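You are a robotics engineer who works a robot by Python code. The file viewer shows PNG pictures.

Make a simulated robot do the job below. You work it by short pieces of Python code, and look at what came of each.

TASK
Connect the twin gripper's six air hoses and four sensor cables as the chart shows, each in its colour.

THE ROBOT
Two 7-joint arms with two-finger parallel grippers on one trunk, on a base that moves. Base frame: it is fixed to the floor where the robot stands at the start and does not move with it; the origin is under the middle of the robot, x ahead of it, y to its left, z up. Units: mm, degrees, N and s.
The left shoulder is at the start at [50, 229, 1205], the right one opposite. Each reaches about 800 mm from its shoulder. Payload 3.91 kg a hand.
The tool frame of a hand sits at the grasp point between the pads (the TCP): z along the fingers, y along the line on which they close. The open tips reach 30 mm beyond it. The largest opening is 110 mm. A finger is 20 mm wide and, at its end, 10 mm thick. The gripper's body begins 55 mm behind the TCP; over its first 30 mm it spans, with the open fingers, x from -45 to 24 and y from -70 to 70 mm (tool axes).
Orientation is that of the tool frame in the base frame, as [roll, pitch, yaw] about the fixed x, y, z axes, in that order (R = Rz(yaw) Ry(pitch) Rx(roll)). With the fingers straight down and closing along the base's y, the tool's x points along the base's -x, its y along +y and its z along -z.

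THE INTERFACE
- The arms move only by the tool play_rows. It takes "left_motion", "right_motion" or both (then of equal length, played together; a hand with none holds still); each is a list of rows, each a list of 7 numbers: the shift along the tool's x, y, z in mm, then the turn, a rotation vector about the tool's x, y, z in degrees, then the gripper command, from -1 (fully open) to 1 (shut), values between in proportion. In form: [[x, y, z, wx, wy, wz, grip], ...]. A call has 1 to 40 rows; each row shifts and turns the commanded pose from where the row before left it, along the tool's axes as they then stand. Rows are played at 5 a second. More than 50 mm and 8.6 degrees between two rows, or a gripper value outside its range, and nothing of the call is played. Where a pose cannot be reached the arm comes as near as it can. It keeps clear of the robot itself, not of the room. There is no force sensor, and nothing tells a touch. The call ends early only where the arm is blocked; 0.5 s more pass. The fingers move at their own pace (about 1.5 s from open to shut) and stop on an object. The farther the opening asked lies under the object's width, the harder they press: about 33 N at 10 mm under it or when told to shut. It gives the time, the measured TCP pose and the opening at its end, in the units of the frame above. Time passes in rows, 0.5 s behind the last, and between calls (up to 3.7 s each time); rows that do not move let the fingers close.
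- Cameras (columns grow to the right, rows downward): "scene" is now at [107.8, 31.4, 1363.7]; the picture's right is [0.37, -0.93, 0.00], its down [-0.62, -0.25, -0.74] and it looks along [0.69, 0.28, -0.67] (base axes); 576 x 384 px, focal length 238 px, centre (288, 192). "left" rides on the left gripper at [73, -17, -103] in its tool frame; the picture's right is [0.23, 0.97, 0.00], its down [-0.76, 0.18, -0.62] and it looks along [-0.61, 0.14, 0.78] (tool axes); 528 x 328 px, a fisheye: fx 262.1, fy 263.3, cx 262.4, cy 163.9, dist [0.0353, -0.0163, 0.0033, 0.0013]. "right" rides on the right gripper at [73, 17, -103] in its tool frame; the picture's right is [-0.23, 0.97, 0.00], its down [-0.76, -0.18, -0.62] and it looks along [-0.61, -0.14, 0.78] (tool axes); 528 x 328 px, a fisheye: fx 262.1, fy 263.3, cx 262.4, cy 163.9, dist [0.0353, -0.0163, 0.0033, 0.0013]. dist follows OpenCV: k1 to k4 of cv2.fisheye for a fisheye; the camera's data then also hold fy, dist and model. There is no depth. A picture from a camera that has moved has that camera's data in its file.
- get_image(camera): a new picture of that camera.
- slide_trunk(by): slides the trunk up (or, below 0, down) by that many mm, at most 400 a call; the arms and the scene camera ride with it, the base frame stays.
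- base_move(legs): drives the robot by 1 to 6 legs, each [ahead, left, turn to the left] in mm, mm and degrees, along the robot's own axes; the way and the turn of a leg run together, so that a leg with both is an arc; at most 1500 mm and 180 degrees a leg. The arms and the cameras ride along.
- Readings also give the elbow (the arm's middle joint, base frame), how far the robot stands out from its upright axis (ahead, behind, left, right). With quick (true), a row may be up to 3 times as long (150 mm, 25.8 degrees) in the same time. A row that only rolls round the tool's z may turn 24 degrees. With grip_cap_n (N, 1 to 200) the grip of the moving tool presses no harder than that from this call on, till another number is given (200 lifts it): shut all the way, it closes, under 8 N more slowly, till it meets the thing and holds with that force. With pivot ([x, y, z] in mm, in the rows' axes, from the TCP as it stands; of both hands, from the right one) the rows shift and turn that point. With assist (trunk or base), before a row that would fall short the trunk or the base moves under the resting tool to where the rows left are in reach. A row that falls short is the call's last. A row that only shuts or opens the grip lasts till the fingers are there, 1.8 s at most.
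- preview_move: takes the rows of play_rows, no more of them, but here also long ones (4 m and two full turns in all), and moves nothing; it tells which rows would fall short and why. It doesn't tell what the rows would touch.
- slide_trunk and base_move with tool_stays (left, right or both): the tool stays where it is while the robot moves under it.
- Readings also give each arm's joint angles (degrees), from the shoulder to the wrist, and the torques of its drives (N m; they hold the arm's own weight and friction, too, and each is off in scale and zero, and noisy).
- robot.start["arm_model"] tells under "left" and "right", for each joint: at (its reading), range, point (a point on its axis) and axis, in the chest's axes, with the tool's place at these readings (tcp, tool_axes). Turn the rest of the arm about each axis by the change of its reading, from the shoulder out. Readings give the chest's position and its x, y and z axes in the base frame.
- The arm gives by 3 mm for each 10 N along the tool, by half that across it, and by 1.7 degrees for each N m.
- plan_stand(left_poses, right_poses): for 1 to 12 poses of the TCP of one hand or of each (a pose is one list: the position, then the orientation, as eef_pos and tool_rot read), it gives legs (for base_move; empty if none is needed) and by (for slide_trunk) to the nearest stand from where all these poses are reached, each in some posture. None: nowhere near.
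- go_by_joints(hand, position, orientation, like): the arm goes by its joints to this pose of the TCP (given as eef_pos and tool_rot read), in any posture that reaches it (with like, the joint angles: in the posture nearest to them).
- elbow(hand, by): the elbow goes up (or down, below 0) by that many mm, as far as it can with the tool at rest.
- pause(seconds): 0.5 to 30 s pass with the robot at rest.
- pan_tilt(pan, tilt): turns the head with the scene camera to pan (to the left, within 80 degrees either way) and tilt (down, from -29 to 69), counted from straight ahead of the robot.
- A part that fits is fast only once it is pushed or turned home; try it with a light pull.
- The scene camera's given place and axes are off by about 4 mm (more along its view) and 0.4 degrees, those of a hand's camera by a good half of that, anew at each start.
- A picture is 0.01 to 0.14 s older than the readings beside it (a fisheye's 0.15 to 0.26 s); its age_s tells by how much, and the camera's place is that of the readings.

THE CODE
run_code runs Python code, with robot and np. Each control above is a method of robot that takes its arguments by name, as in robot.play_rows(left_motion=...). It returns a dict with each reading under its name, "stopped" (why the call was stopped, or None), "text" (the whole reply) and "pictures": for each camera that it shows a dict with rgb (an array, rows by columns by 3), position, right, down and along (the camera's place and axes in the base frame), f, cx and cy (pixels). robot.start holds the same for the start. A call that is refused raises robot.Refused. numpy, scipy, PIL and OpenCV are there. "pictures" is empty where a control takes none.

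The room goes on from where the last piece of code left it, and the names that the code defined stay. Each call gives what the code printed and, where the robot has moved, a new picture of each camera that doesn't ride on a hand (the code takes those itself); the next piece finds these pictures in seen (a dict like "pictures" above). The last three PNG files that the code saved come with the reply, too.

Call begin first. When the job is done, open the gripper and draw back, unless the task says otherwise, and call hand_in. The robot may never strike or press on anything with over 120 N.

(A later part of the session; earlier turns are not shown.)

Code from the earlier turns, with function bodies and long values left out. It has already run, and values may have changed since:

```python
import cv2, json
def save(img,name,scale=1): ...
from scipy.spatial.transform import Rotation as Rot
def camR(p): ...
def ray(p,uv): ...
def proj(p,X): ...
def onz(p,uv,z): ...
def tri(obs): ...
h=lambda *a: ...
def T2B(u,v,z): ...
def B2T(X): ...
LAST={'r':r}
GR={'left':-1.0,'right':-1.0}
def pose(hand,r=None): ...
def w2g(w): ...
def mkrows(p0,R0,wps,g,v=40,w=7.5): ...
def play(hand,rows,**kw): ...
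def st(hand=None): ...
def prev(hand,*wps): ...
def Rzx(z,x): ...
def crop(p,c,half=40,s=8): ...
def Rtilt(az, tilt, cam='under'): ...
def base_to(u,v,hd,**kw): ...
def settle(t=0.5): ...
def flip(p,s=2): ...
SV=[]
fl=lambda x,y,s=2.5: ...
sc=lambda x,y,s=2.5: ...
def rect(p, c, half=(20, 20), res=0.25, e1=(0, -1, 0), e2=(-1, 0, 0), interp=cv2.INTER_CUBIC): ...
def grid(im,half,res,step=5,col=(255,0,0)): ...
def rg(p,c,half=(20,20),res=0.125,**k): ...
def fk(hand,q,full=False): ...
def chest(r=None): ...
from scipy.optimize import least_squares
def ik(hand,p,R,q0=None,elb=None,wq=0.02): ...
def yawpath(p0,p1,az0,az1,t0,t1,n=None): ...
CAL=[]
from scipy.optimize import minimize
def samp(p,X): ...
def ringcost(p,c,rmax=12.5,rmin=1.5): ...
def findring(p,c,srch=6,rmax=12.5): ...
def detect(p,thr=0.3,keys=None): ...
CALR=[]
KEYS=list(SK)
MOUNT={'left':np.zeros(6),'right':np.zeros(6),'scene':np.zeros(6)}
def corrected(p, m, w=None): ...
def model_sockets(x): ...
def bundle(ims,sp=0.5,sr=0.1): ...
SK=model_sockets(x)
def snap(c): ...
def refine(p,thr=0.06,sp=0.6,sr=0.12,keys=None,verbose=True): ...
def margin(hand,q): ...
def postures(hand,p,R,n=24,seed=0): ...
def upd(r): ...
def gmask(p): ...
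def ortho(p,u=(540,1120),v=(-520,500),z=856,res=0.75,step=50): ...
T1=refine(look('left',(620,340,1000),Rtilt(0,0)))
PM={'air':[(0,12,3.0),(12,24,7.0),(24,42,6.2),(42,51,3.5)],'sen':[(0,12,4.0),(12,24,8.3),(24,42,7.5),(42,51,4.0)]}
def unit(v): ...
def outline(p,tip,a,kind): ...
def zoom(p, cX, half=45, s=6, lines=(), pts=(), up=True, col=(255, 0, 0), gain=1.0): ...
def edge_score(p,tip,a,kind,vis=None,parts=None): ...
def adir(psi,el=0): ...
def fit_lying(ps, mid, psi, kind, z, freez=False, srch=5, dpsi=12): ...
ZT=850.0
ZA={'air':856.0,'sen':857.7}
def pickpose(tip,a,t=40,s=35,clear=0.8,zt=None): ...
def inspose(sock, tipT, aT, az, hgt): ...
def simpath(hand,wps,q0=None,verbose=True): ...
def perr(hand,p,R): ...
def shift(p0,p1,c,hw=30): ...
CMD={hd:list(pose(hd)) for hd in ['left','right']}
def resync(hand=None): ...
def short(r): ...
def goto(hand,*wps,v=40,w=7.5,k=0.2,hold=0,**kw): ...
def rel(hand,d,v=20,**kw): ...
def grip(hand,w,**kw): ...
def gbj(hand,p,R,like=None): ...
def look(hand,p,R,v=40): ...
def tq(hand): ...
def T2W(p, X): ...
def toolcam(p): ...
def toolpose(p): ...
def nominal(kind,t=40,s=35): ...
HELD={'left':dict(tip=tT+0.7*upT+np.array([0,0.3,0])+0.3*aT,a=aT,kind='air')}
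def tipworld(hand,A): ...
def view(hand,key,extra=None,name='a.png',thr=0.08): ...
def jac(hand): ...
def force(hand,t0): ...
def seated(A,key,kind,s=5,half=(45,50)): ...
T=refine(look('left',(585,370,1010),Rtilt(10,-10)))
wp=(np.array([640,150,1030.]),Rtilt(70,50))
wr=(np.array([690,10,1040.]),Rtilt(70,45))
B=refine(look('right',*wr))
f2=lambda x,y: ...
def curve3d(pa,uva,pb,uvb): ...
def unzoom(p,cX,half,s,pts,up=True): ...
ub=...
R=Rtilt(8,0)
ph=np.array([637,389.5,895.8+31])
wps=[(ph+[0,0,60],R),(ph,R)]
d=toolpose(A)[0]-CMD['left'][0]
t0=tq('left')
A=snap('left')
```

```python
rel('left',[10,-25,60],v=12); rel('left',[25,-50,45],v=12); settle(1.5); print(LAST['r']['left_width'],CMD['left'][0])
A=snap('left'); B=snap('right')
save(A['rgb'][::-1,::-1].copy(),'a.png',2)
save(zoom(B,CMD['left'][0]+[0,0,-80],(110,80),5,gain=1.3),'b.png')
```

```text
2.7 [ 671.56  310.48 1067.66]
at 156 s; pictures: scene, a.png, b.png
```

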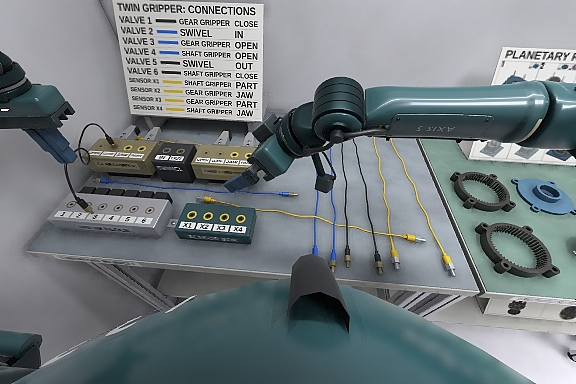

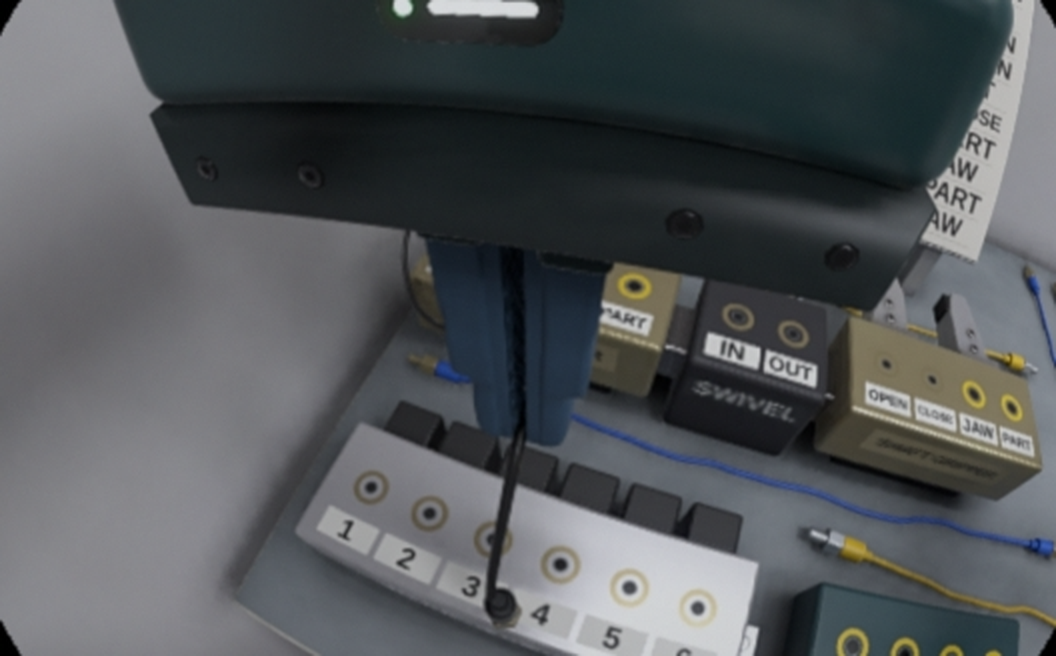

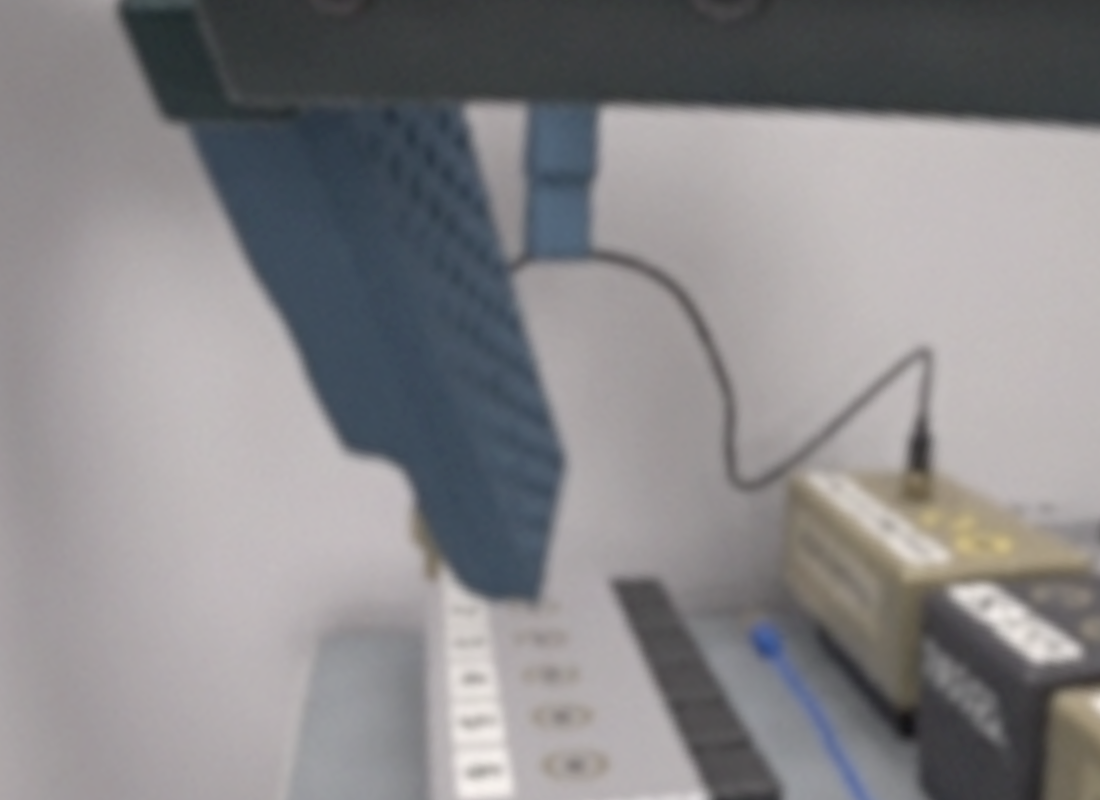

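```python
goto('right',(np.array([700,-70,1050.]),Rtilt(60,42)))
R=Rtilt(85,0)
wps=yawpath(CMD['left'][0],(655,272,1065),8,85,0,0)
simpath('left',wps+[(np.array([655,370,935.]),R)]); print(prev('left',*wps,(np.array([655,370,935.]),R))['text'])
goto('left',*wps,v=12,w=5); settle(1.5)
A=snap('left'); B=snap('right'); S=snap('scene')
save(A['rgb'][::-1,::-1].copy(),'a.png',2)
save(zoom(B,CMD['left'][0]+[0,0,-80],(110,80),5,gain=1.3),'b.png')
```

```text
[ 666.  298. 1067.] q [  90.   80.  -80.  103.  -88.  100. -123.] err 0.0 elb [ 387.  399. 1206.] wr [ 666.  298. 1257.]
[ 661.  285. 1066.] q [ 90.  80. -81. 106. -87.  99. -94.] err 0.0 elb [ 387.  399. 1206.] wr [ 660.  285. 1256.]
[ 655.  272. 1065.] q [ 90.  80. -81. 109. -87.  99. -66.] err 0.0 elb [ 387.  399. 1206.] wr [ 655.  272. 1255.]
[655. 370. 935.] q [ 78.  84. -91.  94. -92.  77. -85.] err 0.0 elb [ 364.  403. 1191.] wr [ 655.  370. 1125.]
every row is in reach
at 163 s; pictures: scene, a.png, b.png
```

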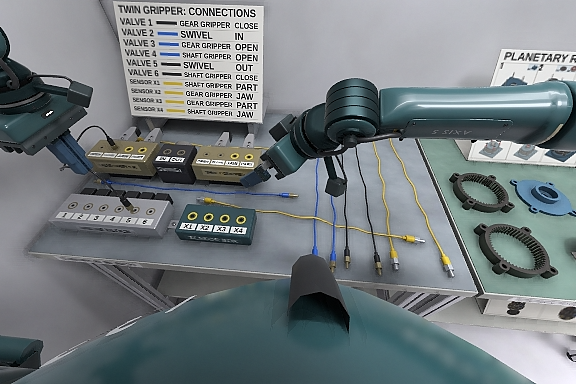

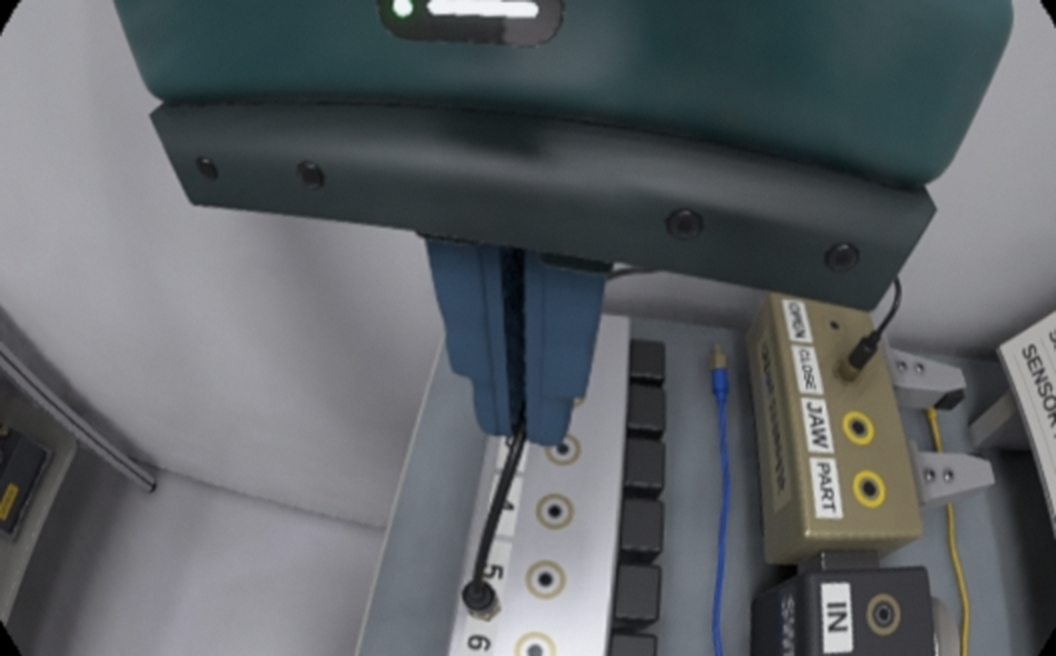

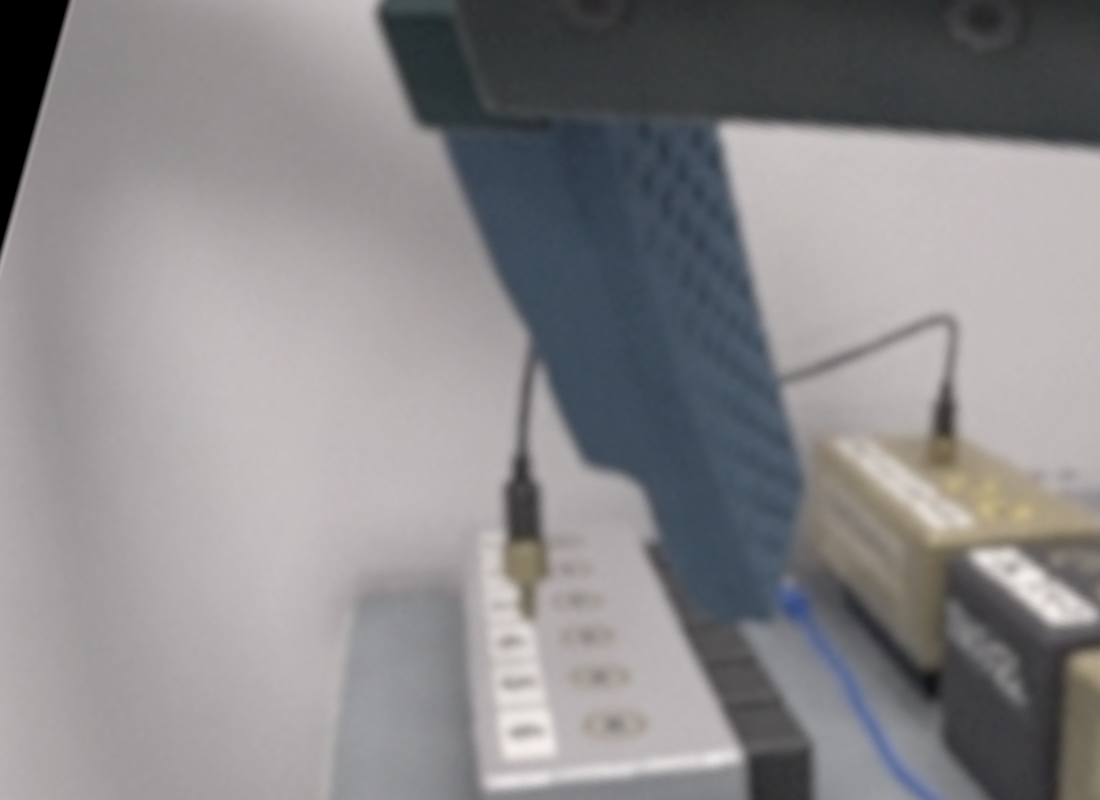

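```python
R=Rtilt(88,0)
goto('left',(np.array([660,272,1032.]),R),(np.array([660,300,1012.]),R),(np.array([660,330,985.]),R),(np.array([660,352,955.]),R),(np.array([660,366,934.]),R),v=8); settle(1)
A=snap('left'); B=snap('right')
save(A['rgb'][::-1,::-1].copy(),'a.png',2)
save(zoom(B,[660,300,910.],(90,60),6,gain=1.3),'b.png')
```

```text
at 169 s; pictures: scene, a.png, b.png
```

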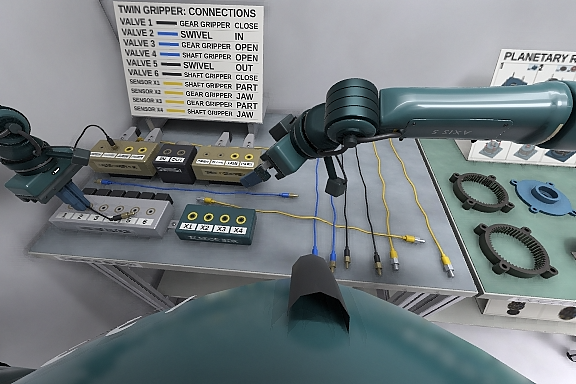

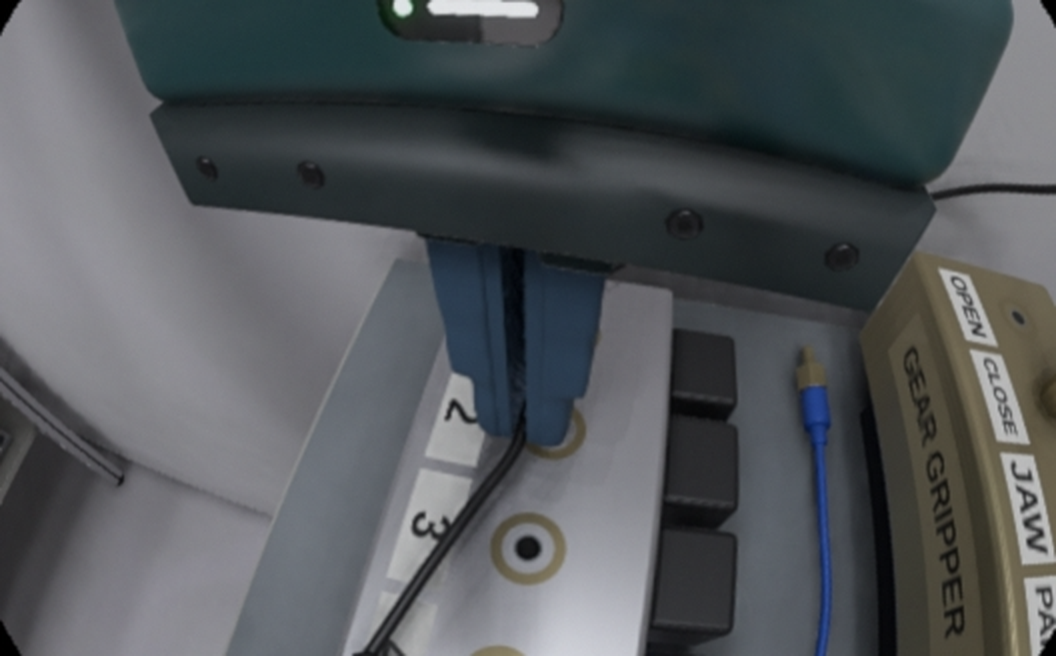

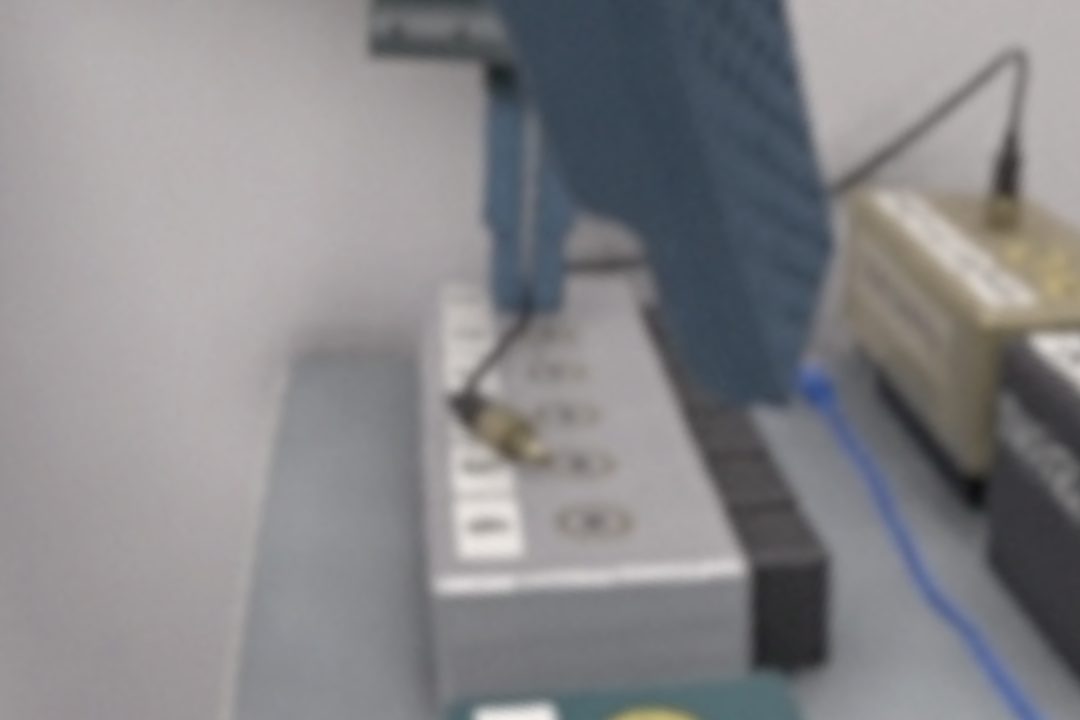

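```python
goto('left',(np.array([682,384,932.]),R),v=6); settle()
grip('left',20)
rel('left',[0,0,30],v=10); 
GR['left']=w2g(30)
p0=CMD['left'][0]
wps=[(np.array([660,330,1000.]),Rtilt(90,-10)),(np.array([655,300,985.]),Rtilt(100,-30))]
simpath('left',wps)
goto('left',*wps,v=20); settle()
A=refine(snap('left')); save(A['rgb'],'a.png',2)
save(ortho(A,(600,740),(200,400),z=901,res=0.25,step=20),'b.png')
```

```text
[ 660.  330. 1000.] q [ 77.  85. -79.  96. -82.  86. -79.] err 0.0 elb [ 362.  405. 1199.] wr [ 660.  363. 1187.]
[655. 300. 985.] q [ 73.  89. -82.  95. -61.  73. -80.] err 0.0 elb [ 342.  407. 1200.] wr [ 638.  394. 1150.]
refine left 5 [ 1.    0.65 -0.98  0.06 -0.14 -0.06] res 0.22
at 175 s; pictures: scene, a.png, b.png
```

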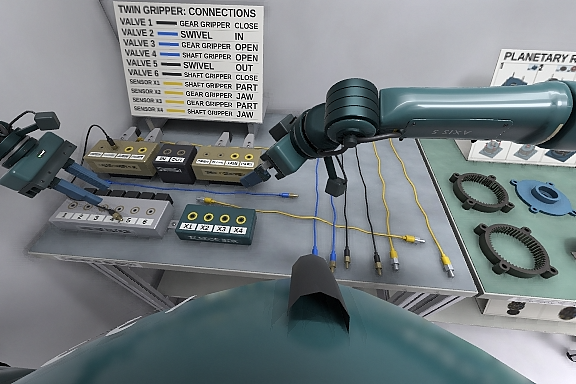

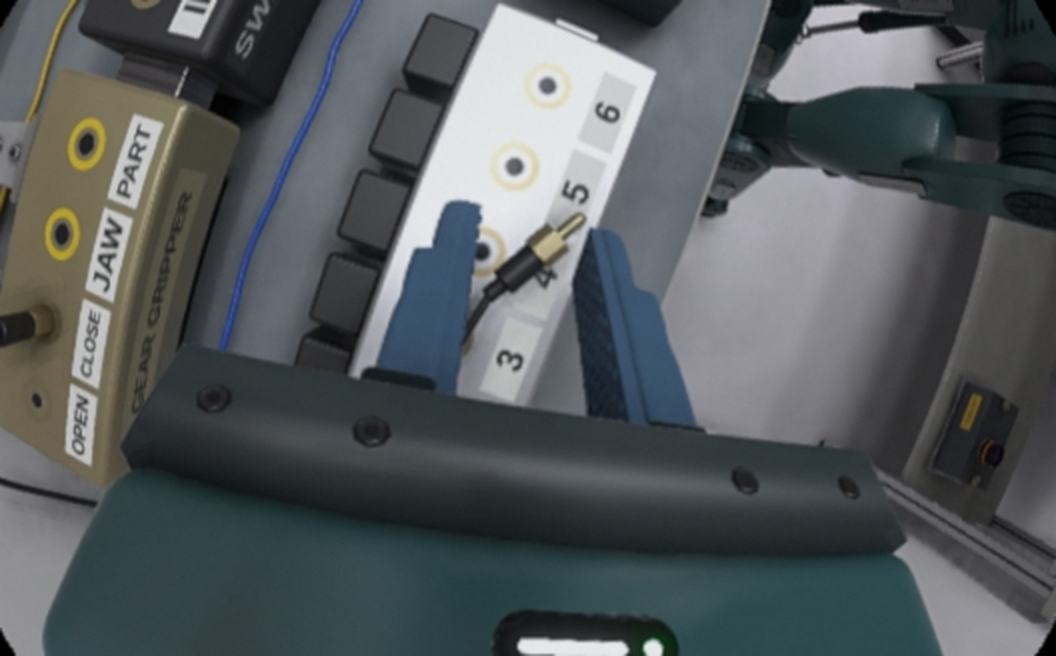

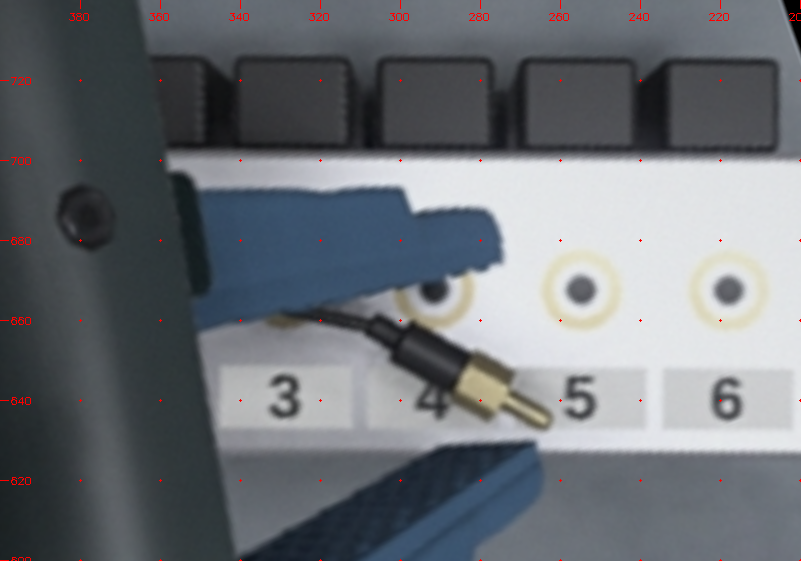

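```python
CW=np.array([[.35,.35,.35],[1.2,0,-1.2],[-.6,1.2,-.6]])
def edge_score(p,tip,a,kind,vis=None,parts=None):
    a=unit(a); A=[];B=[];W=[]
    dist=np.linalg.norm(tip-p['position']); e=max(0.7,1.0*dist/p['f'])
    for i,(s0,s1,r) in enumerate(PM[kind]):
        if parts is not None and i not in parts: continue
        c=tip-a*(s0+s1)/2; view=unit(c-p['position']); n=unit(np.cross(a,view)); m=np.cross(n,a); m=m if m@view<0 else -m
        ss=np.linspace(s0+2.5,s1-2,6)
        for sg in(1,-1):
            X=tip-a*ss[:,None]+sg*r*n; A.append(X+sg*e*n); B.append(X-sg*e*n); W.append(np.full(6,[1.5,0.7,1.3,0.7][i]))
        an=np.linspace(0.7,np.pi-0.7,6); ring=np.cos(an)[:,None]*n+np.sin(an)[:,None]*m
        if i==2 or (parts is not None and i==1):
            X=tip-a*24+PM[kind][2][2]*ring; A.append(X+e*a); B.append(X-e*a); W.append(np.full(6,2.5))
    A=np.concatenate(A);B=np.concatenate(B);W=np.concatenate(W)
    if vis is not None: W=W*vis((A+B)/2)
    d=np.linalg.norm((samp(p,A)-samp(p,B))@CW.T,axis=-1)
    return float((np.sqrt(d+4)*W).sum()/30)
def hover_pick(hand,mid,psi,kind,zt=None,t=40,h=22,w=26,pre=(),srch=6,v=25,name='a.png',s=35):
    zt=ZT if zt is None else zt; z=zt+ZA[kind]-ZT
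    a=adir(psi); tip=np.array([mid[0],mid[1],z])+24*a
    pp,RR=pickpose(tip,a,t,s,zt=zt); GR[hand]=w2g(w)
    if not goto(hand,*pre,(pp+[0,0,h],RR),v=v): return None
    settle(); A=refine(snap(hand),verbose=False)
    tip,a,xx,sc_=fit_lying([A],mid,psi,kind,z,srch=srch)
    print('plug',xx[:3],'score',round(sc_,1),'refined',A.get('w') is not None,'true-cmd',toolpose(A)[0]-CMD[hand][0])
    if name: save(zoom(A,tip-28*a,(70,60),4,outline(A,tip,a,kind),up=a),name)
    LAST['pk']=dict(tip=tip,a=a,kind=kind,zt=zt,t=t,A=A,s=s)
    return xx
def do_pick(hand,name='b.png',clear=0.3,lift=25):
    k=LAST['pk']; A=k['A']; pp,RR=pickpose(k['tip'],k['a'],k['t'],k['s'],clear=clear,zt=k['zt'])
    d=toolpose(A)[0]-CMD[hand][0]
    d=d*np.array([.7,.7,1.0 if 'w' in A else 0.4])
    t0=tq(hand)
    goto(hand,(pp-d+[0,0,11],RR),(pp-d,RR),v=6,k=0); settle()
    D0=snap(hand); print('F down',force(hand,t0))
    wd=grip(hand,0); 
    rel(hand,[0,0,lift],v=10); settle(); D1=snap(hand); print('width',wd,LAST['r'][hand+'_width'])
    tT,aT=nominal(k['kind'],k['t'],k['s']); up=np.array([aT[2],0,-aT[0]])
    HELD[hand]=dict(tip=tT+0.5*up,a=aT,kind=k['kind'])
    fit_held(hand,D1); H=HELD[hand]
    save(np.hstack([zoom(toolcam(d_),tT-24*aT,(40,50),5,outline(toolcam(d_),H['tip'],H['a'],k['kind']),up=aT) for d_ in (D0,D1)]),name)
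def fit_held(hand,D,apply=True):
    H=HELD[hand]; q=toolcam(D); a0=H['a']; ey=np.array([0,1.,0]); t0=H['tip'].copy(); t0[1]=0; a0=unit(a0*[1,0,1])
    def un(x): a=unit(a0+ey*np.radians(x[2])); return t0-24*a0+x[0]*a0+x[1]*ey+24*a,a
    def f(x):
        t,a=un(x); return -edge_score(q,t,a,H['kind'],parts=(0,1))+0.05*(x[2]/1.5)**2+0.05*(x[1]/.7)**2
    c=sorted([np.array([s,y,0.]) for s in np.arange(-5,5.1,.5) for y in (-1,-.5,0,.5,1)],key=f)[0]
    s=minimize(f,c,method='Nelder-Mead',options=dict(xatol=.02,fatol=1e-3,initial_simplex=c+np.r_[np.zeros((1,3)),np.diag([.5,.4,1])]))
    print('held: along, side, lean',s.x,round(-s.fun,1))
    if apply: H['tip'],H['a']=un(s.x)
    return s.x
a=adir(-120); pp,RR=pickpose(np.array([647,284,901])+24*a,a,zt=895.1)
simpath('left',[(pp+[0,0,40],RR),(pp,RR)])
hover_pick('left',(647,284),-120,'air',zt=895.1,pre=[(pp+[0,0,55],RR)])
```

```text
[659. 304. 966.] q [  70.   72.  -80.   71.  -59.  100. -121.] err 0.0 elb [ 426.  385. 1169.] wr [ 720.  410. 1112.]
[659. 304. 926.] q [  66.   69.  -82.   67.  -59.   96. -125.] err 0.0 elb [ 433.  380. 1157.] wr [ 720.  410. 1072.]
plug [ 646.62  285.   -119.29] score 20.1 refined True true-cmd [ 1.23 -1.07  0.84]
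at 178 s; pictures: scene, a.png
```

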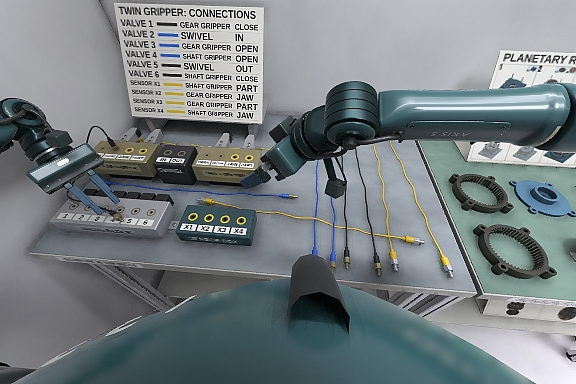

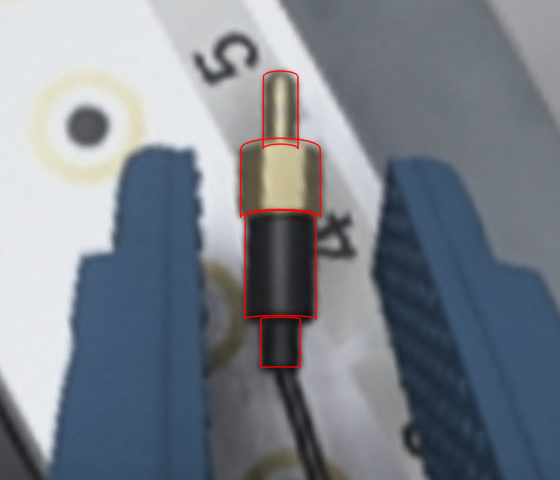

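```python
do_pick('left')
H=HELD['left']
ph,Rh=inspose(SK['V1'],H['tip'],H['a'],20,12)
p0=CMD['left'][0]
wps=[(p0+[-10,-10,50],Rtilt(60,-30))]+yawpath(p0+[-10,-10,50],(620,330,1040),60,20,-30,50,4)
simpath('left',wps+[(ph,Rh)]); print(prev('left',*wps,(ph,Rh))['text'])
```

```text
F down [ 0.17 -0.1  -0.16]
width 10.9 10.9
held: along, side, lean [-0.11  0.48 -0.07] 12.7
[ 647.  296. 1000.] q [  76.   78.  -81.   85.  -65.   97. -112.] err 0.0 elb [ 396.  396. 1192.] wr [ 695.  378. 1164.]
[ 640.  305. 1010.] q [  79.   83.  -80.  101.  -82.   93. -112.] err 0.0 elb [ 370.  402. 1201.] wr [ 661.  330. 1197.]
[ 634.  313. 1020.] q [  79.   91.  -80.  117.  -99.   86. -113.] err 0.0 elb [ 331.  407. 1209.] wr [ 608.  292. 1207.]
[ 627.  322. 1030.] q [  78.  101.  -83.  131. -118.   71. -115.] err 0.0 elb [ 275.  405. 1220.] wr [ 544.  274. 1194.]
[ 620.  330. 1040.] q [  80.  114.  -94.  138. -144.   49. -112.] err 0.0 elb [ 211.  389. 1226.] wr [ 483.  280. 1162.]
[646. 397. 954.] q [  79.  106. -109.  119. -159.   32. -103.] err 0.0 elb [ 248.  400. 1215.] wr [ 509.  347. 1076.]
every row is in reach
at 182 s; pictures: scene, b.png
```

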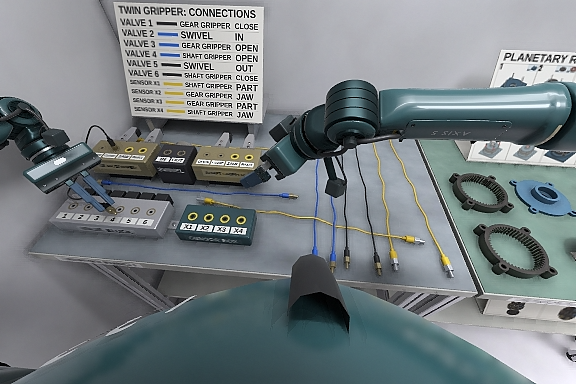

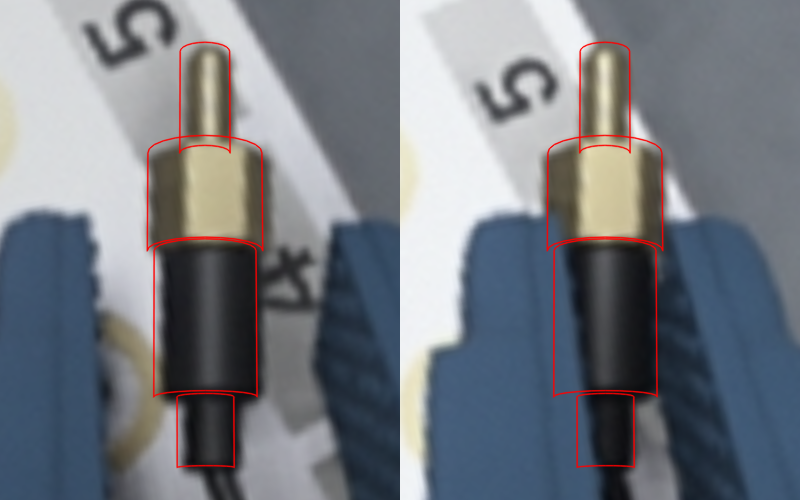

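```python
qq=np.array([78,101,-83,131,-118,71,-115.])
for key in ['V1','V3','V6','X1','X4']:
    for az in [-20,0,20,35,50]:
        ph,Rh=inspose(SK[key],H['tip'],H['a'],az,-12)
        q,e,pts=ik('left',ph,Rh,qq); print(key,az,q.round(),round(e,1),pts[3].round())
```

```text
V1 -20 [  20.  104.  -66.   95. -163.  -23. -115.] 0.1 [ 304.  402. 1264.]
V1 0 [  64.  105. -101.  108. -136.    5. -137.] 0.0 [ 258.  402. 1233.]
V1 20 [  93.  106. -124.  117. -163.   32. -103.] 0.1 [ 249.  400. 1194.]
V1 35 [ 120.  105. -146.  120. -163.   53.  -97.] 3.3 [ 263.  399. 1159.]
V1 50 [  64.   90.  -97.  120. -163.   68.  -71.] 0.0 [ 332.  407. 1198.]
V3 -20 [  30.  104.  -73.  110. -159.   -9. -120.] 0.1 [ 292.  402. 1261.]
V3 0 [  83.  105. -118.  121. -161.   20. -115.] 0.0 [ 251.  401. 1207.]
V3 20 [ 118.  107. -146.  127. -163.   47. -106.] 7.0 [ 253.  397. 1157.]
V3 35 [  61.   90.  -94.  128. -163.   66.  -79.] 11.8 [ 332.  407. 1198.]
V3 50 [  69.   81. -103.  127. -163.   83.  -65.] 0.1 [ 376.  400. 1181.]
V6 -20 [  72.   98. -109.  128. -161.   16. -123.] 0.0 [ 290.  407. 1210.]
V6 0 [ 113.   98. -146.  135. -163.   41. -109.] 14.8 [ 294.  406. 1182.]
V6 20 [ 109.   72. -146.  137. -163.   71.  -69.] 20.9 [ 421.  388. 1227.]
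V6 35 [ 102.   60. -144.  136. -163.   87.  -48.] 0.2 [ 481.  358. 1228.]
V6 50 [  60.   62.  -92.  131. -162.  106.  -59.] 0.0 [ 457.  359. 1125.]
X1 -20 [ -15.   73.  -18.  136. -163.   41. -130.] 0.1 [ 308.  391. 1109.]
X1 0 [ -20.   17.    5.  140. -163.   69. -171.] 18.5 [232. 192. 924.]
X1 20 [ 101.   40. -146.  138. -163.   88.  -40.] 0.6 [ 559.  286. 1239.]
X1 35 [  70.   47. -107.  133. -163.  108.  -55.] 0.0 [ 523.  311. 1125.]
X1 50 [  77.   38. -112.  126. -146.  114.  -38.] 0.0 [ 561.  273. 1144.]
X4 -20 [ -11.   23.  -15.  138. -163.   69. -171.] 14.2 [279. 214. 923.]
X4 0 [ 103.   19. -146.  137. -163.   84.  -37.] 0.2 [ 607.  186. 1260.]
X4 20 [  70.   30. -109.  130. -163.  110.  -58.] 0.0 [ 575.  232. 1109.]
X4 35 [  79.   19. -114.  122. -144.  114.  -37.] 0.0 [ 606.  180. 1144.]
X4 50 [  84.   12. -116.  114. -127.  114.  -24.] 0.0 [ 618.  143. 1167.]
at 182 s; pictures: none, as the robot has not moved
```

```python
def ik2(hand,p,R,off=(0,0,0),ez=0,q0=None):
    # posture with the elbow ez above the shoulder
    cp,cR=chest(); cp=cp+np.array(off); pl=cR.T@(np.asarray(p,float)-cp); Rl=cR.T@R
    q0=np.array(q0 if q0 is not None else [90,55,-90,110,-110,60,-100.])
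    def f(q):
        a,b,pts=fk(hand,q,True)
        return np.r_[a-pl,np.degrees(Rot.from_matrix(Rl.T@b).as_rotvec())*3,0.05*(pts[3][2]-ez)]
    s=least_squares(f,q0); a,b,pts=fk(hand,s.x,True)
    return s.x,float(np.linalg.norm(f(s.x)[:6])),cp+pts@cR.T
tests=[(k+' az%d'%az,)+inspose(SK[k],H['tip'],H['a'],az,-12) for k,az in [('V1',20),('V3',20),('V6',10),('X1',0),('X4',-10),('GO',10),('WO',10),('SP',0)]]
tests+=[('near %d'%v,)+pickpose(np.array([580,v,856.]),adir(180)) for v in (-165,-300)]
tests+=[('right %d'%u,)+pickpose(np.array([u,-120,856.]),adir(-90)) for u in (600,780)]
for off in [(0,0,-100),(-50,0,-100),(-30,0,-160)]:
    print(off)
    for nm,p,R in tests:
        q,e,pts=ik2('left',p,R,off); print('  ',nm,q.round(),round(e,1),pts[3].round())
```

```text
(0, 0, -100)
   V1 az20 [  88.  112. -100.  124. -135.   41. -127.] 0.0 [ 217.  392. 1109.]
   V3 az20 [  87.  107. -101.  136. -146.   53. -110.] 0.0 [ 243.  399. 1109.]
   V6 az10 [  79.   95.  -95.  146. -153.   63. -101.] 0.0 [ 305.  407. 1109.]
   X1 az0 [  96.   78. -115.  150. -158.   71.  -92.] 0.0 [ 400.  395. 1109.]
   X4 az-10 [  92.   51. -110.  148. -156.   82.  -83.] 0.0 [ 523.  326. 1109.]
   GO az10 [  92.   83.  -96.   90. -110.   39. -153.] 0.0 [ 372.  402. 1109.]
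   WO az10 [  91.   67.  -95.  114. -138.   63. -109.] 0.0 [ 454.  374. 1109.]
   SP az0 [  90.   43.  -94.  114. -141.   74.  -99.] 0.0 [ 556.  291. 1109.]
   near -165 [  91.    4. -108.   73.  -47.   91. -117.] 0.0 [ 624.   96. 1109.]
   near -300 [  93.  -29. -126.   34.  -24.   96. -127.] 0.0 [ 577.  -68. 1109.]
   right 600 [  92.   52. -110.  128.  -88.   36.  -20.] 0.0 [ 522.  328. 1109.]
   right 780 [  91.   35. -107.   85.  -53.   47.  -58.] 0.0 [ 579.  258. 1109.]
(-50, 0, -100)
   V1 az20 [  87.  102.  -98.  116. -135.   43. -124.] 0.0 [ 219.  404. 1109.]
   V3 az20 [  84.   97.  -96.  127. -145.   54. -109.] 0.0 [ 247.  407. 1109.]
   V6 az10 [ 105.   87. -119.  137. -150.   62. -101.] 0.0 [ 303.  405. 1109.]
   X1 az0 [  93.   72. -109.  141. -153.   68.  -95.] 0.0 [ 377.  386. 1109.]
   X4 az-10 [  92.   51. -107.  139. -153.   74.  -89.] 0.0 [ 474.  326. 1109.]
   GO az10 [  91.   74.  -95.   78. -107.   38. -157.] 0.0 [ 371.  388. 1109.]
   WO az10 [  91.   60.  -94.  103. -136.   60. -113.] 0.0 [ 437.  355. 1109.]
   SP az0 [  90.   39.  -94.  103. -139.   68. -104.] 0.0 [ 519.  273. 1109.]
   near -165 [  91.   -2. -111.   56.  -44.   97. -127.] 0.0 [ 573.   64. 1109.]
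   near -300 [  84.  -35. -128.    8.  -29.  107. -135.] 14.8 [ 503.  -97. 1071.]
   right 600 [  92.   48. -108.  118.  -77.   38.  -31.] 0.0 [ 485.  315. 1109.]
   right 780 [  91.   28. -109.   69.  -44.   52.  -68.] 0.0 [ 548.  222. 1109.]
(-30, 0, -160)
   V1 az20 [  90.  107.  -89.  121. -123.   51. -134.] 0.0 [ 213.  399. 1049.]
   V3 az20 [  90.  102.  -89.  132. -132.   61. -119.] 0.0 [ 239.  404. 1049.]
   V6 az10 [  93.   91.  -92.  142. -135.   69. -110.] 0.0 [ 297.  407. 1049.]
   X1 az0 [  90.   76.  -90.  146. -139.   75. -103.] 0.0 [ 378.  393. 1049.]
   X4 az-10 [  90.   53.  -90.  144. -140.   83.  -96.] 0.0 [ 486.  333. 1049.]
   GO az10 [  88.   77.  -80.   82. -107.   50. -160.] 0.0 [ 373.  394. 1049.]
   WO az10 [  89.   63.  -81.  107. -130.   69. -120.] 0.0 [ 446.  362. 1049.]
   SP az0 [  89.   40.  -82.  107. -135.   78. -110.] 0.0 [ 535.  280. 1049.]
   near -165 [  90.    3.  -95.   66.  -52.  104. -114.] 0.0 [ 594.   92. 1049.]
   near -300 [  93.  -40. -175.    9.   24.  113. -135.] 0.7 [ 520. -104. 1042.]
   right 600 [ 90.  52. -95. 124. -77.  48. -24.] 0.0 [ 491.  329. 1049.]
   right 780 [ 90.  33. -95.  78. -57.  59. -55.] 0.0 [ 555.  248. 1049.]
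at 182 s; pictures: none, as the robot has not moved
```

```python
goto('left',wps[0],v=15)
r=upd(robot.slide_trunk(by=-100,tool_stays='both')); st(); print(chest()[0]); print(pose('left')[0]-CMD['left'][0],pose('right')[0]-CMD['right'][0])
resync()
ph,Rh=inspose(SK['V1'],H['tip'],H['a'],20,12)
p0=CMD['left'][0]
wps=yawpath(p0,(630,350,1030),60,20,-30,50,4)
simpath('left',wps+[(ph,Rh)]); t=prev('left',*wps,(ph,Rh))['text']; print(t)
if 'every row' in t:
    goto('left',*wps,v=20,w=5); settle(1); st('left')
    A=snap('left'); B=snap('right')
    save(A['rgb'][::-1,::-1].copy(),'a.png',2); save(zoom(B,[720,380,960.],(110,70),5,gain=1.3),'b.png')
```

```text
left p [ 648.2   297.04 1000.  ] z [-0.25 -0.44 -0.87] x [-0.43 -0.75  0.5 ] w 11.0 elb [ 400.91  397.17 1112.4 ] q [89.9, 77.7, -79.5, 84.7, -61.4, 110.2, -105.0]
right p [ 701.24  -72.29 1049.9 ] z [ 0.34  0.58 -0.74] x [-0.37 -0.64 -0.67] w 109.9 elb [ 592.72 -477.07 1167.7 ] q [102.4, 25.6, -87.9, 110.6, -97.3, 55.6, -148.9]
[ 262.8  -130.65 1107.  ]
[0.82 0.84 0.19] [ 1.07 -1.87 -0.08]
[ 644.  310. 1008.] q [  93.   81.  -78.   97.  -78.  109. -110.] err 0.0 elb [ 382.  401. 1115.] wr [ 665.  336. 1195.]
[ 639.  324. 1015.] q [  95.   88.  -77.  112.  -92.  102. -117.] err 0.0 elb [ 346.  407. 1114.] wr [ 614.  302. 1202.]
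[ 635.  337. 1022.] q [  95.   99.  -78.  125. -106.   88. -125.] err 0.0 elb [ 287.  408. 1109.] wr [ 552.  289. 1187.]
[ 630.  350. 1030.] q [  97.  113.  -84.  134. -119.   63. -133.] err 0.0 elb [ 212.  391. 1097.] wr [ 493.  300. 1152.]
[646. 397. 954.] q [  93.  113.  -98.  125. -129.   46. -133.] err 0.0 elb [ 213.  392. 1099.] wr [ 509.  347. 1076.]
every row is in reach
left p [ 630.39  348.65 1029.9 ] z [ 0.72  0.26 -0.64] x [-0.6  -0.22 -0.77] w 11.0 elb [ 209.43  388.28 1105.5 ] q [91.7, 113.3, -80.1, 134.2, -117.7, 61.9, -131.9]
at 190 s; pictures: scene, a.png, b.png
```

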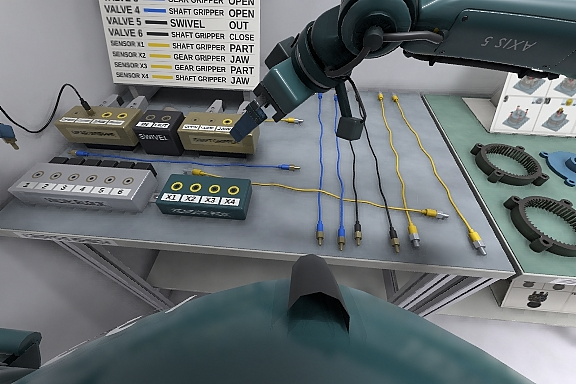

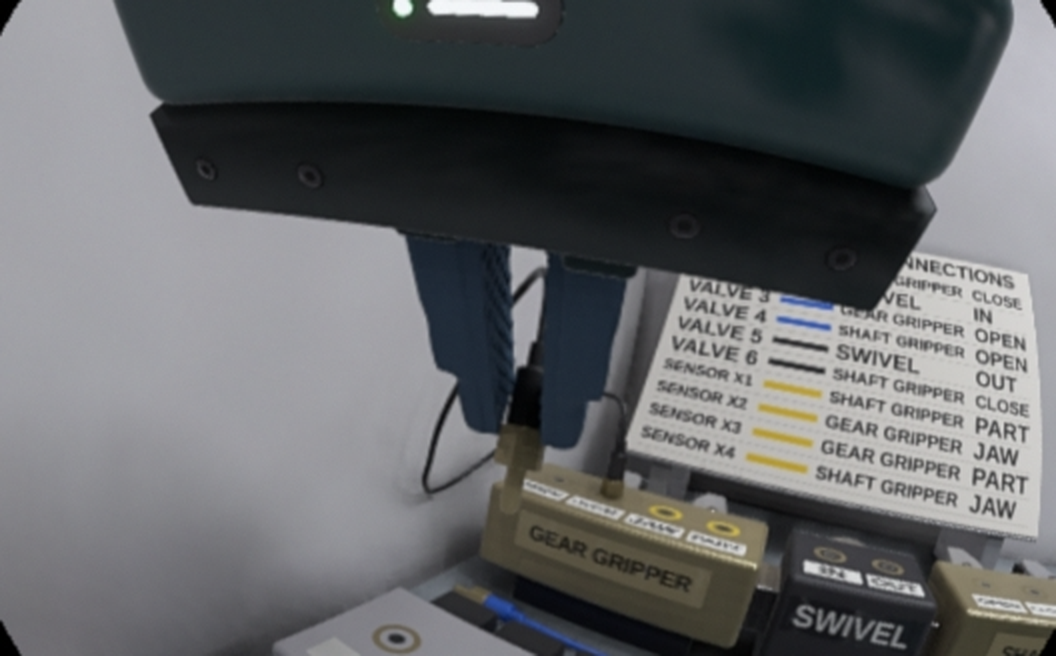

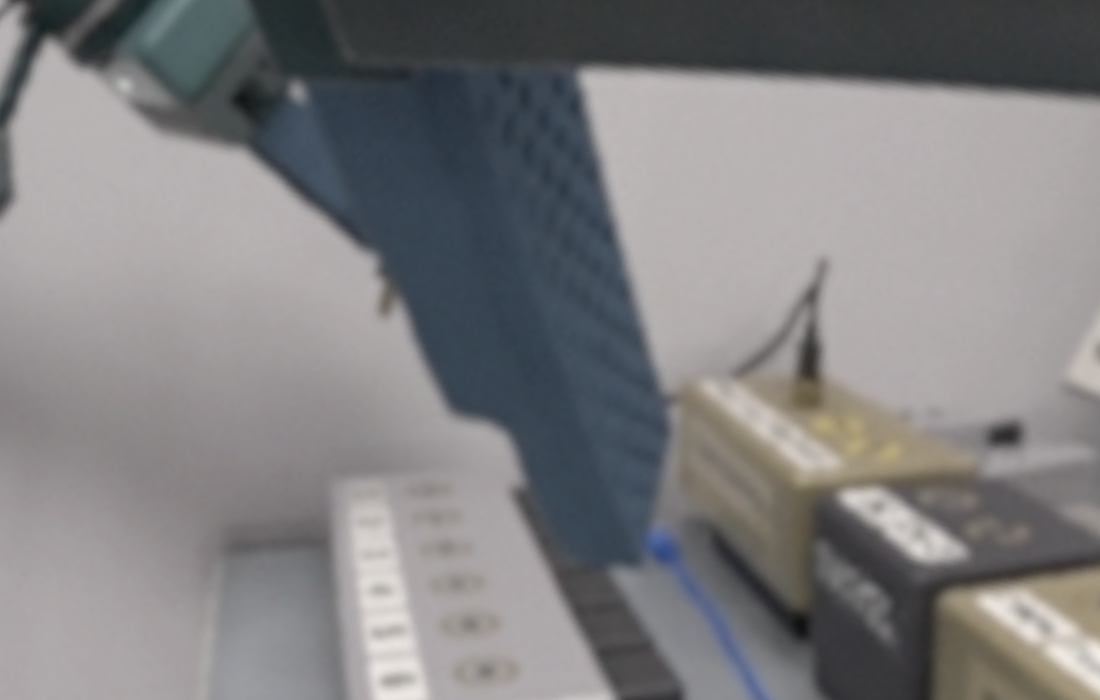

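```python
REF=[refine(corrected(p,MOUNT[p['cam']]),verbose=False) for p in SV+CAL+CALR[:2]]+[T1,T]
LO=-27.0
rows=[]
pick_={'V1':0,'V2':0,'V3':0,'V4':13,'V5':13,'V6':1,'X1':1,'X2':11,'X3':11,'X4':11,'SP':2,'SJ':2,'SC':2,'SO':2,'WO':3,'WI':3,'GP':3,'GJ':3,'GC':3,'GO':3}
print(len(REF))
def inview(p,c,hw=(19,11)):
    uv=proj(p,c+np.array([[a*hw[1],b*hw[0],0] for a in(-1,1) for b in(-1,1)]))
    H_,W_=p['rgb'].shape[:2]
    return (uv>0).all() and (uv[:,0]<W_-1).all() and (uv[:,1]<H_-1).all()
out=[]
for k in KEYS:
    c=SK[k]+[LO,0,0]; cand=[]
    for i,p in enumerate(REF):
        if 'w' not in p or not inview(p,c): continue
        d=c-p['position']; res=np.linalg.norm(d)**2/abs(d[2])
        cand.append((res,i))
    cand.sort(); row=[]
    for res,i in cand[:4]:
        im=rect(REF[i],c,(20,13),0.35).copy(); cv2.putText(im,str(i),(2,12),0,0.45,(255,0,0),1); row.append(im)
    while len(row)<4: row.append(row[0]*0)
    out.append(np.hstack(row))
save(np.hstack([np.vstack(out[:10]),np.vstack(out[10:])]),'a.png')
```

```text
15
Traceback (most recent call last):
  File "code52", line 21, in <module>
    while len(row)<4: row.append(row[0]*0)
                                 ~~~^^^
IndexError: list index out of range
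at 190 s; pictures: none, as the robot has not moved
```

```python
print([('w' in p) for p in REF])
out=[]
for k in KEYS:
    c=SK[k]+[LO,0,0]; cand=[]
    for i,p in enumerate(REF):
        if 'w' not in p or not inview(p,c): continue
        d=c-p['position']; res=np.linalg.norm(d)**2/abs(d[2])
        cand.append((res,i))
    cand.sort(); row=[]
    for res,i in cand[:4]:
        im=rect(REF[i],c,(20,13),0.35).copy(); cv2.putText(im,str(i),(2,12),0,0.45,(255,0,0),1); row.append(im)
    while len(row)<4: row.append(rect(REF[0],c,(20,13),0.35)*0)
    out.append(np.hstack(row)); print(k,[i for _,i in cand],end='; ')
save(np.hstack([np.vstack(out[:10]),np.vstack(out[10:])]),'a.png')
```

```text
[True, True, True, True, True, True, True, True, True, True, True, True, True, True, True]
V6 [13, 1, 14, 9]; V5 [8, 13, 14, 1, 9]; V4 [8, 13, 10, 14, 1, 9]; V3 [0, 13, 14, 8, 10, 1, 9]; V2 [13, 0, 14, 8, 10, 1, 9]; V1 [13, 14, 0, 6, 8, 4, 10, 1, 9]; SP [12, 2, 1, 11, 7, 4, 5, 8, 9]; SJ [12, 2, 1, 7, 11, 4, 5, 8, 0, 9, 13, 10]; SC [2, 12, 7, 4, 1, 3, 11, 8, 5, 0, 9, 13, 10]; SO [2, 7, 12, 3, 4, 1, 11, 8, 0, 5, 13, 14, 9, 10]; WO [3, 4, 7, 2, 8, 0, 12, 1, 6, 11, 5, 13, 14, 9, 10]; WI [3, 4, 0, 7, 8, 2, 6, 12, 1, 5, 11, 13, 14, 10, 9]; GP [3, 4, 0, 8, 6, 2, 13, 14, 1, 12, 5, 11, 10, 9]; GJ [3, 4, 0, 8, 13, 14, 6, 2, 1, 5, 12, 10, 9]; GC [3, 4, 0, 8, 14, 13, 6, 2, 1, 12, 10, 9]; GO [3, 4, 0, 14, 8, 13, 6, 2, 1, 12, 10, 9]; X1 [1, 9, 13, 14]; X2 [9, 13]; X3 []; X4 [11];
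at 190 s; pictures: a.png
```

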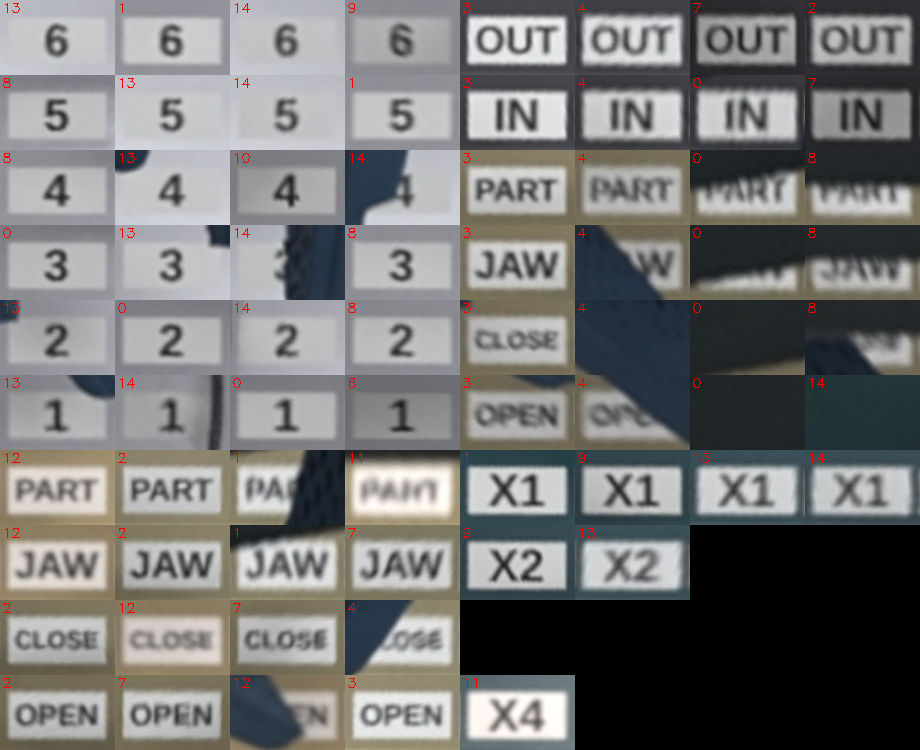

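```python
src={'V6':1,'V5':8,'V4':8,'V3':0,'V2':0,'V1':0,'SP':2,'SJ':2,'SC':2,'SO':2,'WO':3,'WI':3,'GP':3,'GJ':3,'X1':1,'X2':9,'X4':11}
LRES=0.35; LH=(18.9,10.5)
gray=lambda im:cv2.cvtColor(im,cv2.COLOR_RGB2GRAY).astype(np.float32)
TPL={k:gray(rect(REF[i],SK[k]+[LO,0,0],LH,LRES)) for k,i in src.items()}
TPL['GC']=TPL['SC']; TPL['GO']=TPL['SO']
def findlabel(p,k,m=4.9):
    c=SK[k]+[LO,0,0]
    if not inview(p,c,(20,11)): return None
    d=c-p['position']; D=np.linalg.norm(d)
    if abs(d[2])/D<0.2 or D>450: return None
    im=gray(rect(p,c,(LH[0]+m,LH[1]+m),LRES))
    r=cv2.matchTemplate(im,TPL[k],cv2.TM_CCOEFF_NORMED); j,i=np.unravel_index(np.argmax(r),r.shape)
    if j in(0,r.shape[0]-1) or i in(0,r.shape[1]-1): return None
    sub=lambda a,b,c_:0.5*(a-c_)/(a-2*b+c_)
    dx=(i+sub(*r[j,i-1:i+2]))*LRES-m; dy=(j+sub(*r[j-1:j+2,i]))*LRES-m
    X=c+np.array([-dy,-dx,0]); return X,proj(p,X),float(r[j,i])
USED={'GC'}
def refine(p,thr=0.06,sp=0.7,sr=0.12,verbose=True,lthr=0.85):
    free=[k for k in KEYS if k not in USED and np.linalg.norm(SK[k]-p['position'])<480]
    d=detect(p,thr,free) if free else {}
    X=[SK[k] for k in d]; U=[d[k][1] for k in d]; sg=[0.15]*len(d); names=list(d)
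    for k in TPL:
        f=findlabel(p,k)
        if f is not None and f[2]>lthr: X.append(SK[k]+[LO,0,0]); U.append(f[1]); sg.append(0.22); names.append(k.lower())
    if len(X)<2:
        if verbose: print('refine: too few',names)
        p.pop('w',None); return p
    X=np.array(X);U=np.array(U);sg=np.array(sg)[:,None]
    f=lambda w: np.r_[w[:3]/sp,w[3:]/sr,((proj(corrected(p,MOUNT[p['cam']],w),X)-U)/sg).ravel()]
    s=least_squares(f,np.zeros(6),loss='soft_l1',f_scale=1.5)
    q=corrected(p,MOUNT[p['cam']],s.x); q['w']=s.x; q['marks']=names
    res=np.linalg.norm(proj(q,X)-U,axis=1)
    if verbose: print('refine',p['cam'],s.x,' '.join('%s:%.1f'%(n,r) for n,r in zip(names,res)))
    return q
def view(hand,key,extra=None,name='a.png',thr=0.08,refit=False,verbose=False):
    A=refine(snap(hand),thr=thr,verbose=verbose)
    if refit: fit_held(hand,A)
    tw,aw=tipworld(hand,A); H=HELD[hand]
    print('tip-socket',tw-SK[key],'true-cmd',toolpose(A)[0]-CMD[hand][0],len(A.get('marks',[])),'marks')
    an=np.linspace(0,2*np.pi,25); circ=lambda q,r:proj(q,SK[key]+r*np.c_[np.cos(an),np.sin(an),0*an])
    ims=[zoom(A,SK[key]+[0,0,17],(65,60),4,outline(A,tw,aw,H['kind'])+[circ(A,10.5)],gain=1.4)]
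    if extra:
        B=refine(snap(extra),thr=thr,verbose=verbose); d=np.linalg.norm(B['position']-tw); s=8 if d>250 else 6 if d>170 else 4
        ims.append(zoom(B,SK[key]+[0,0,17],(240//s,240//s),s,outline(B,tw,aw,H['kind'])+[circ(B,10.5)],gain=1.4)); LAST['B']=B
    LAST['im']=np.hstack(ims)
    if name: save(LAST['im'],name)
    LAST['A']=A
    return tw-SK[key]
goto('left',(ph+[0,0,35],Rh),v=15); goto('left',(ph,Rh),v=10); settle()
goto('right',(np.array([690,0,1030.]),Rtilt(60,42)))
e=view('left','V1','right',refit=True,verbose=True)
```

```text
refine left [-0.12  0.86 -0.91  0.04  0.05  0.03] V3:0.1 V2:0.0
held: along, side, lean [-1.16  0.69  0.02] 7.0
tip-socket [-0.33 -0.69 12.39] true-cmd [ 0.28 -0.93 -0.63] 2 marks
refine right [ 0.4  -0.62  0.67 -0.05 -0.1   0.02] SP:0.0 SJ:0.1 X1:0.0 v6:0.1 sp:0.2
at 194 s; pictures: scene, a.png
```

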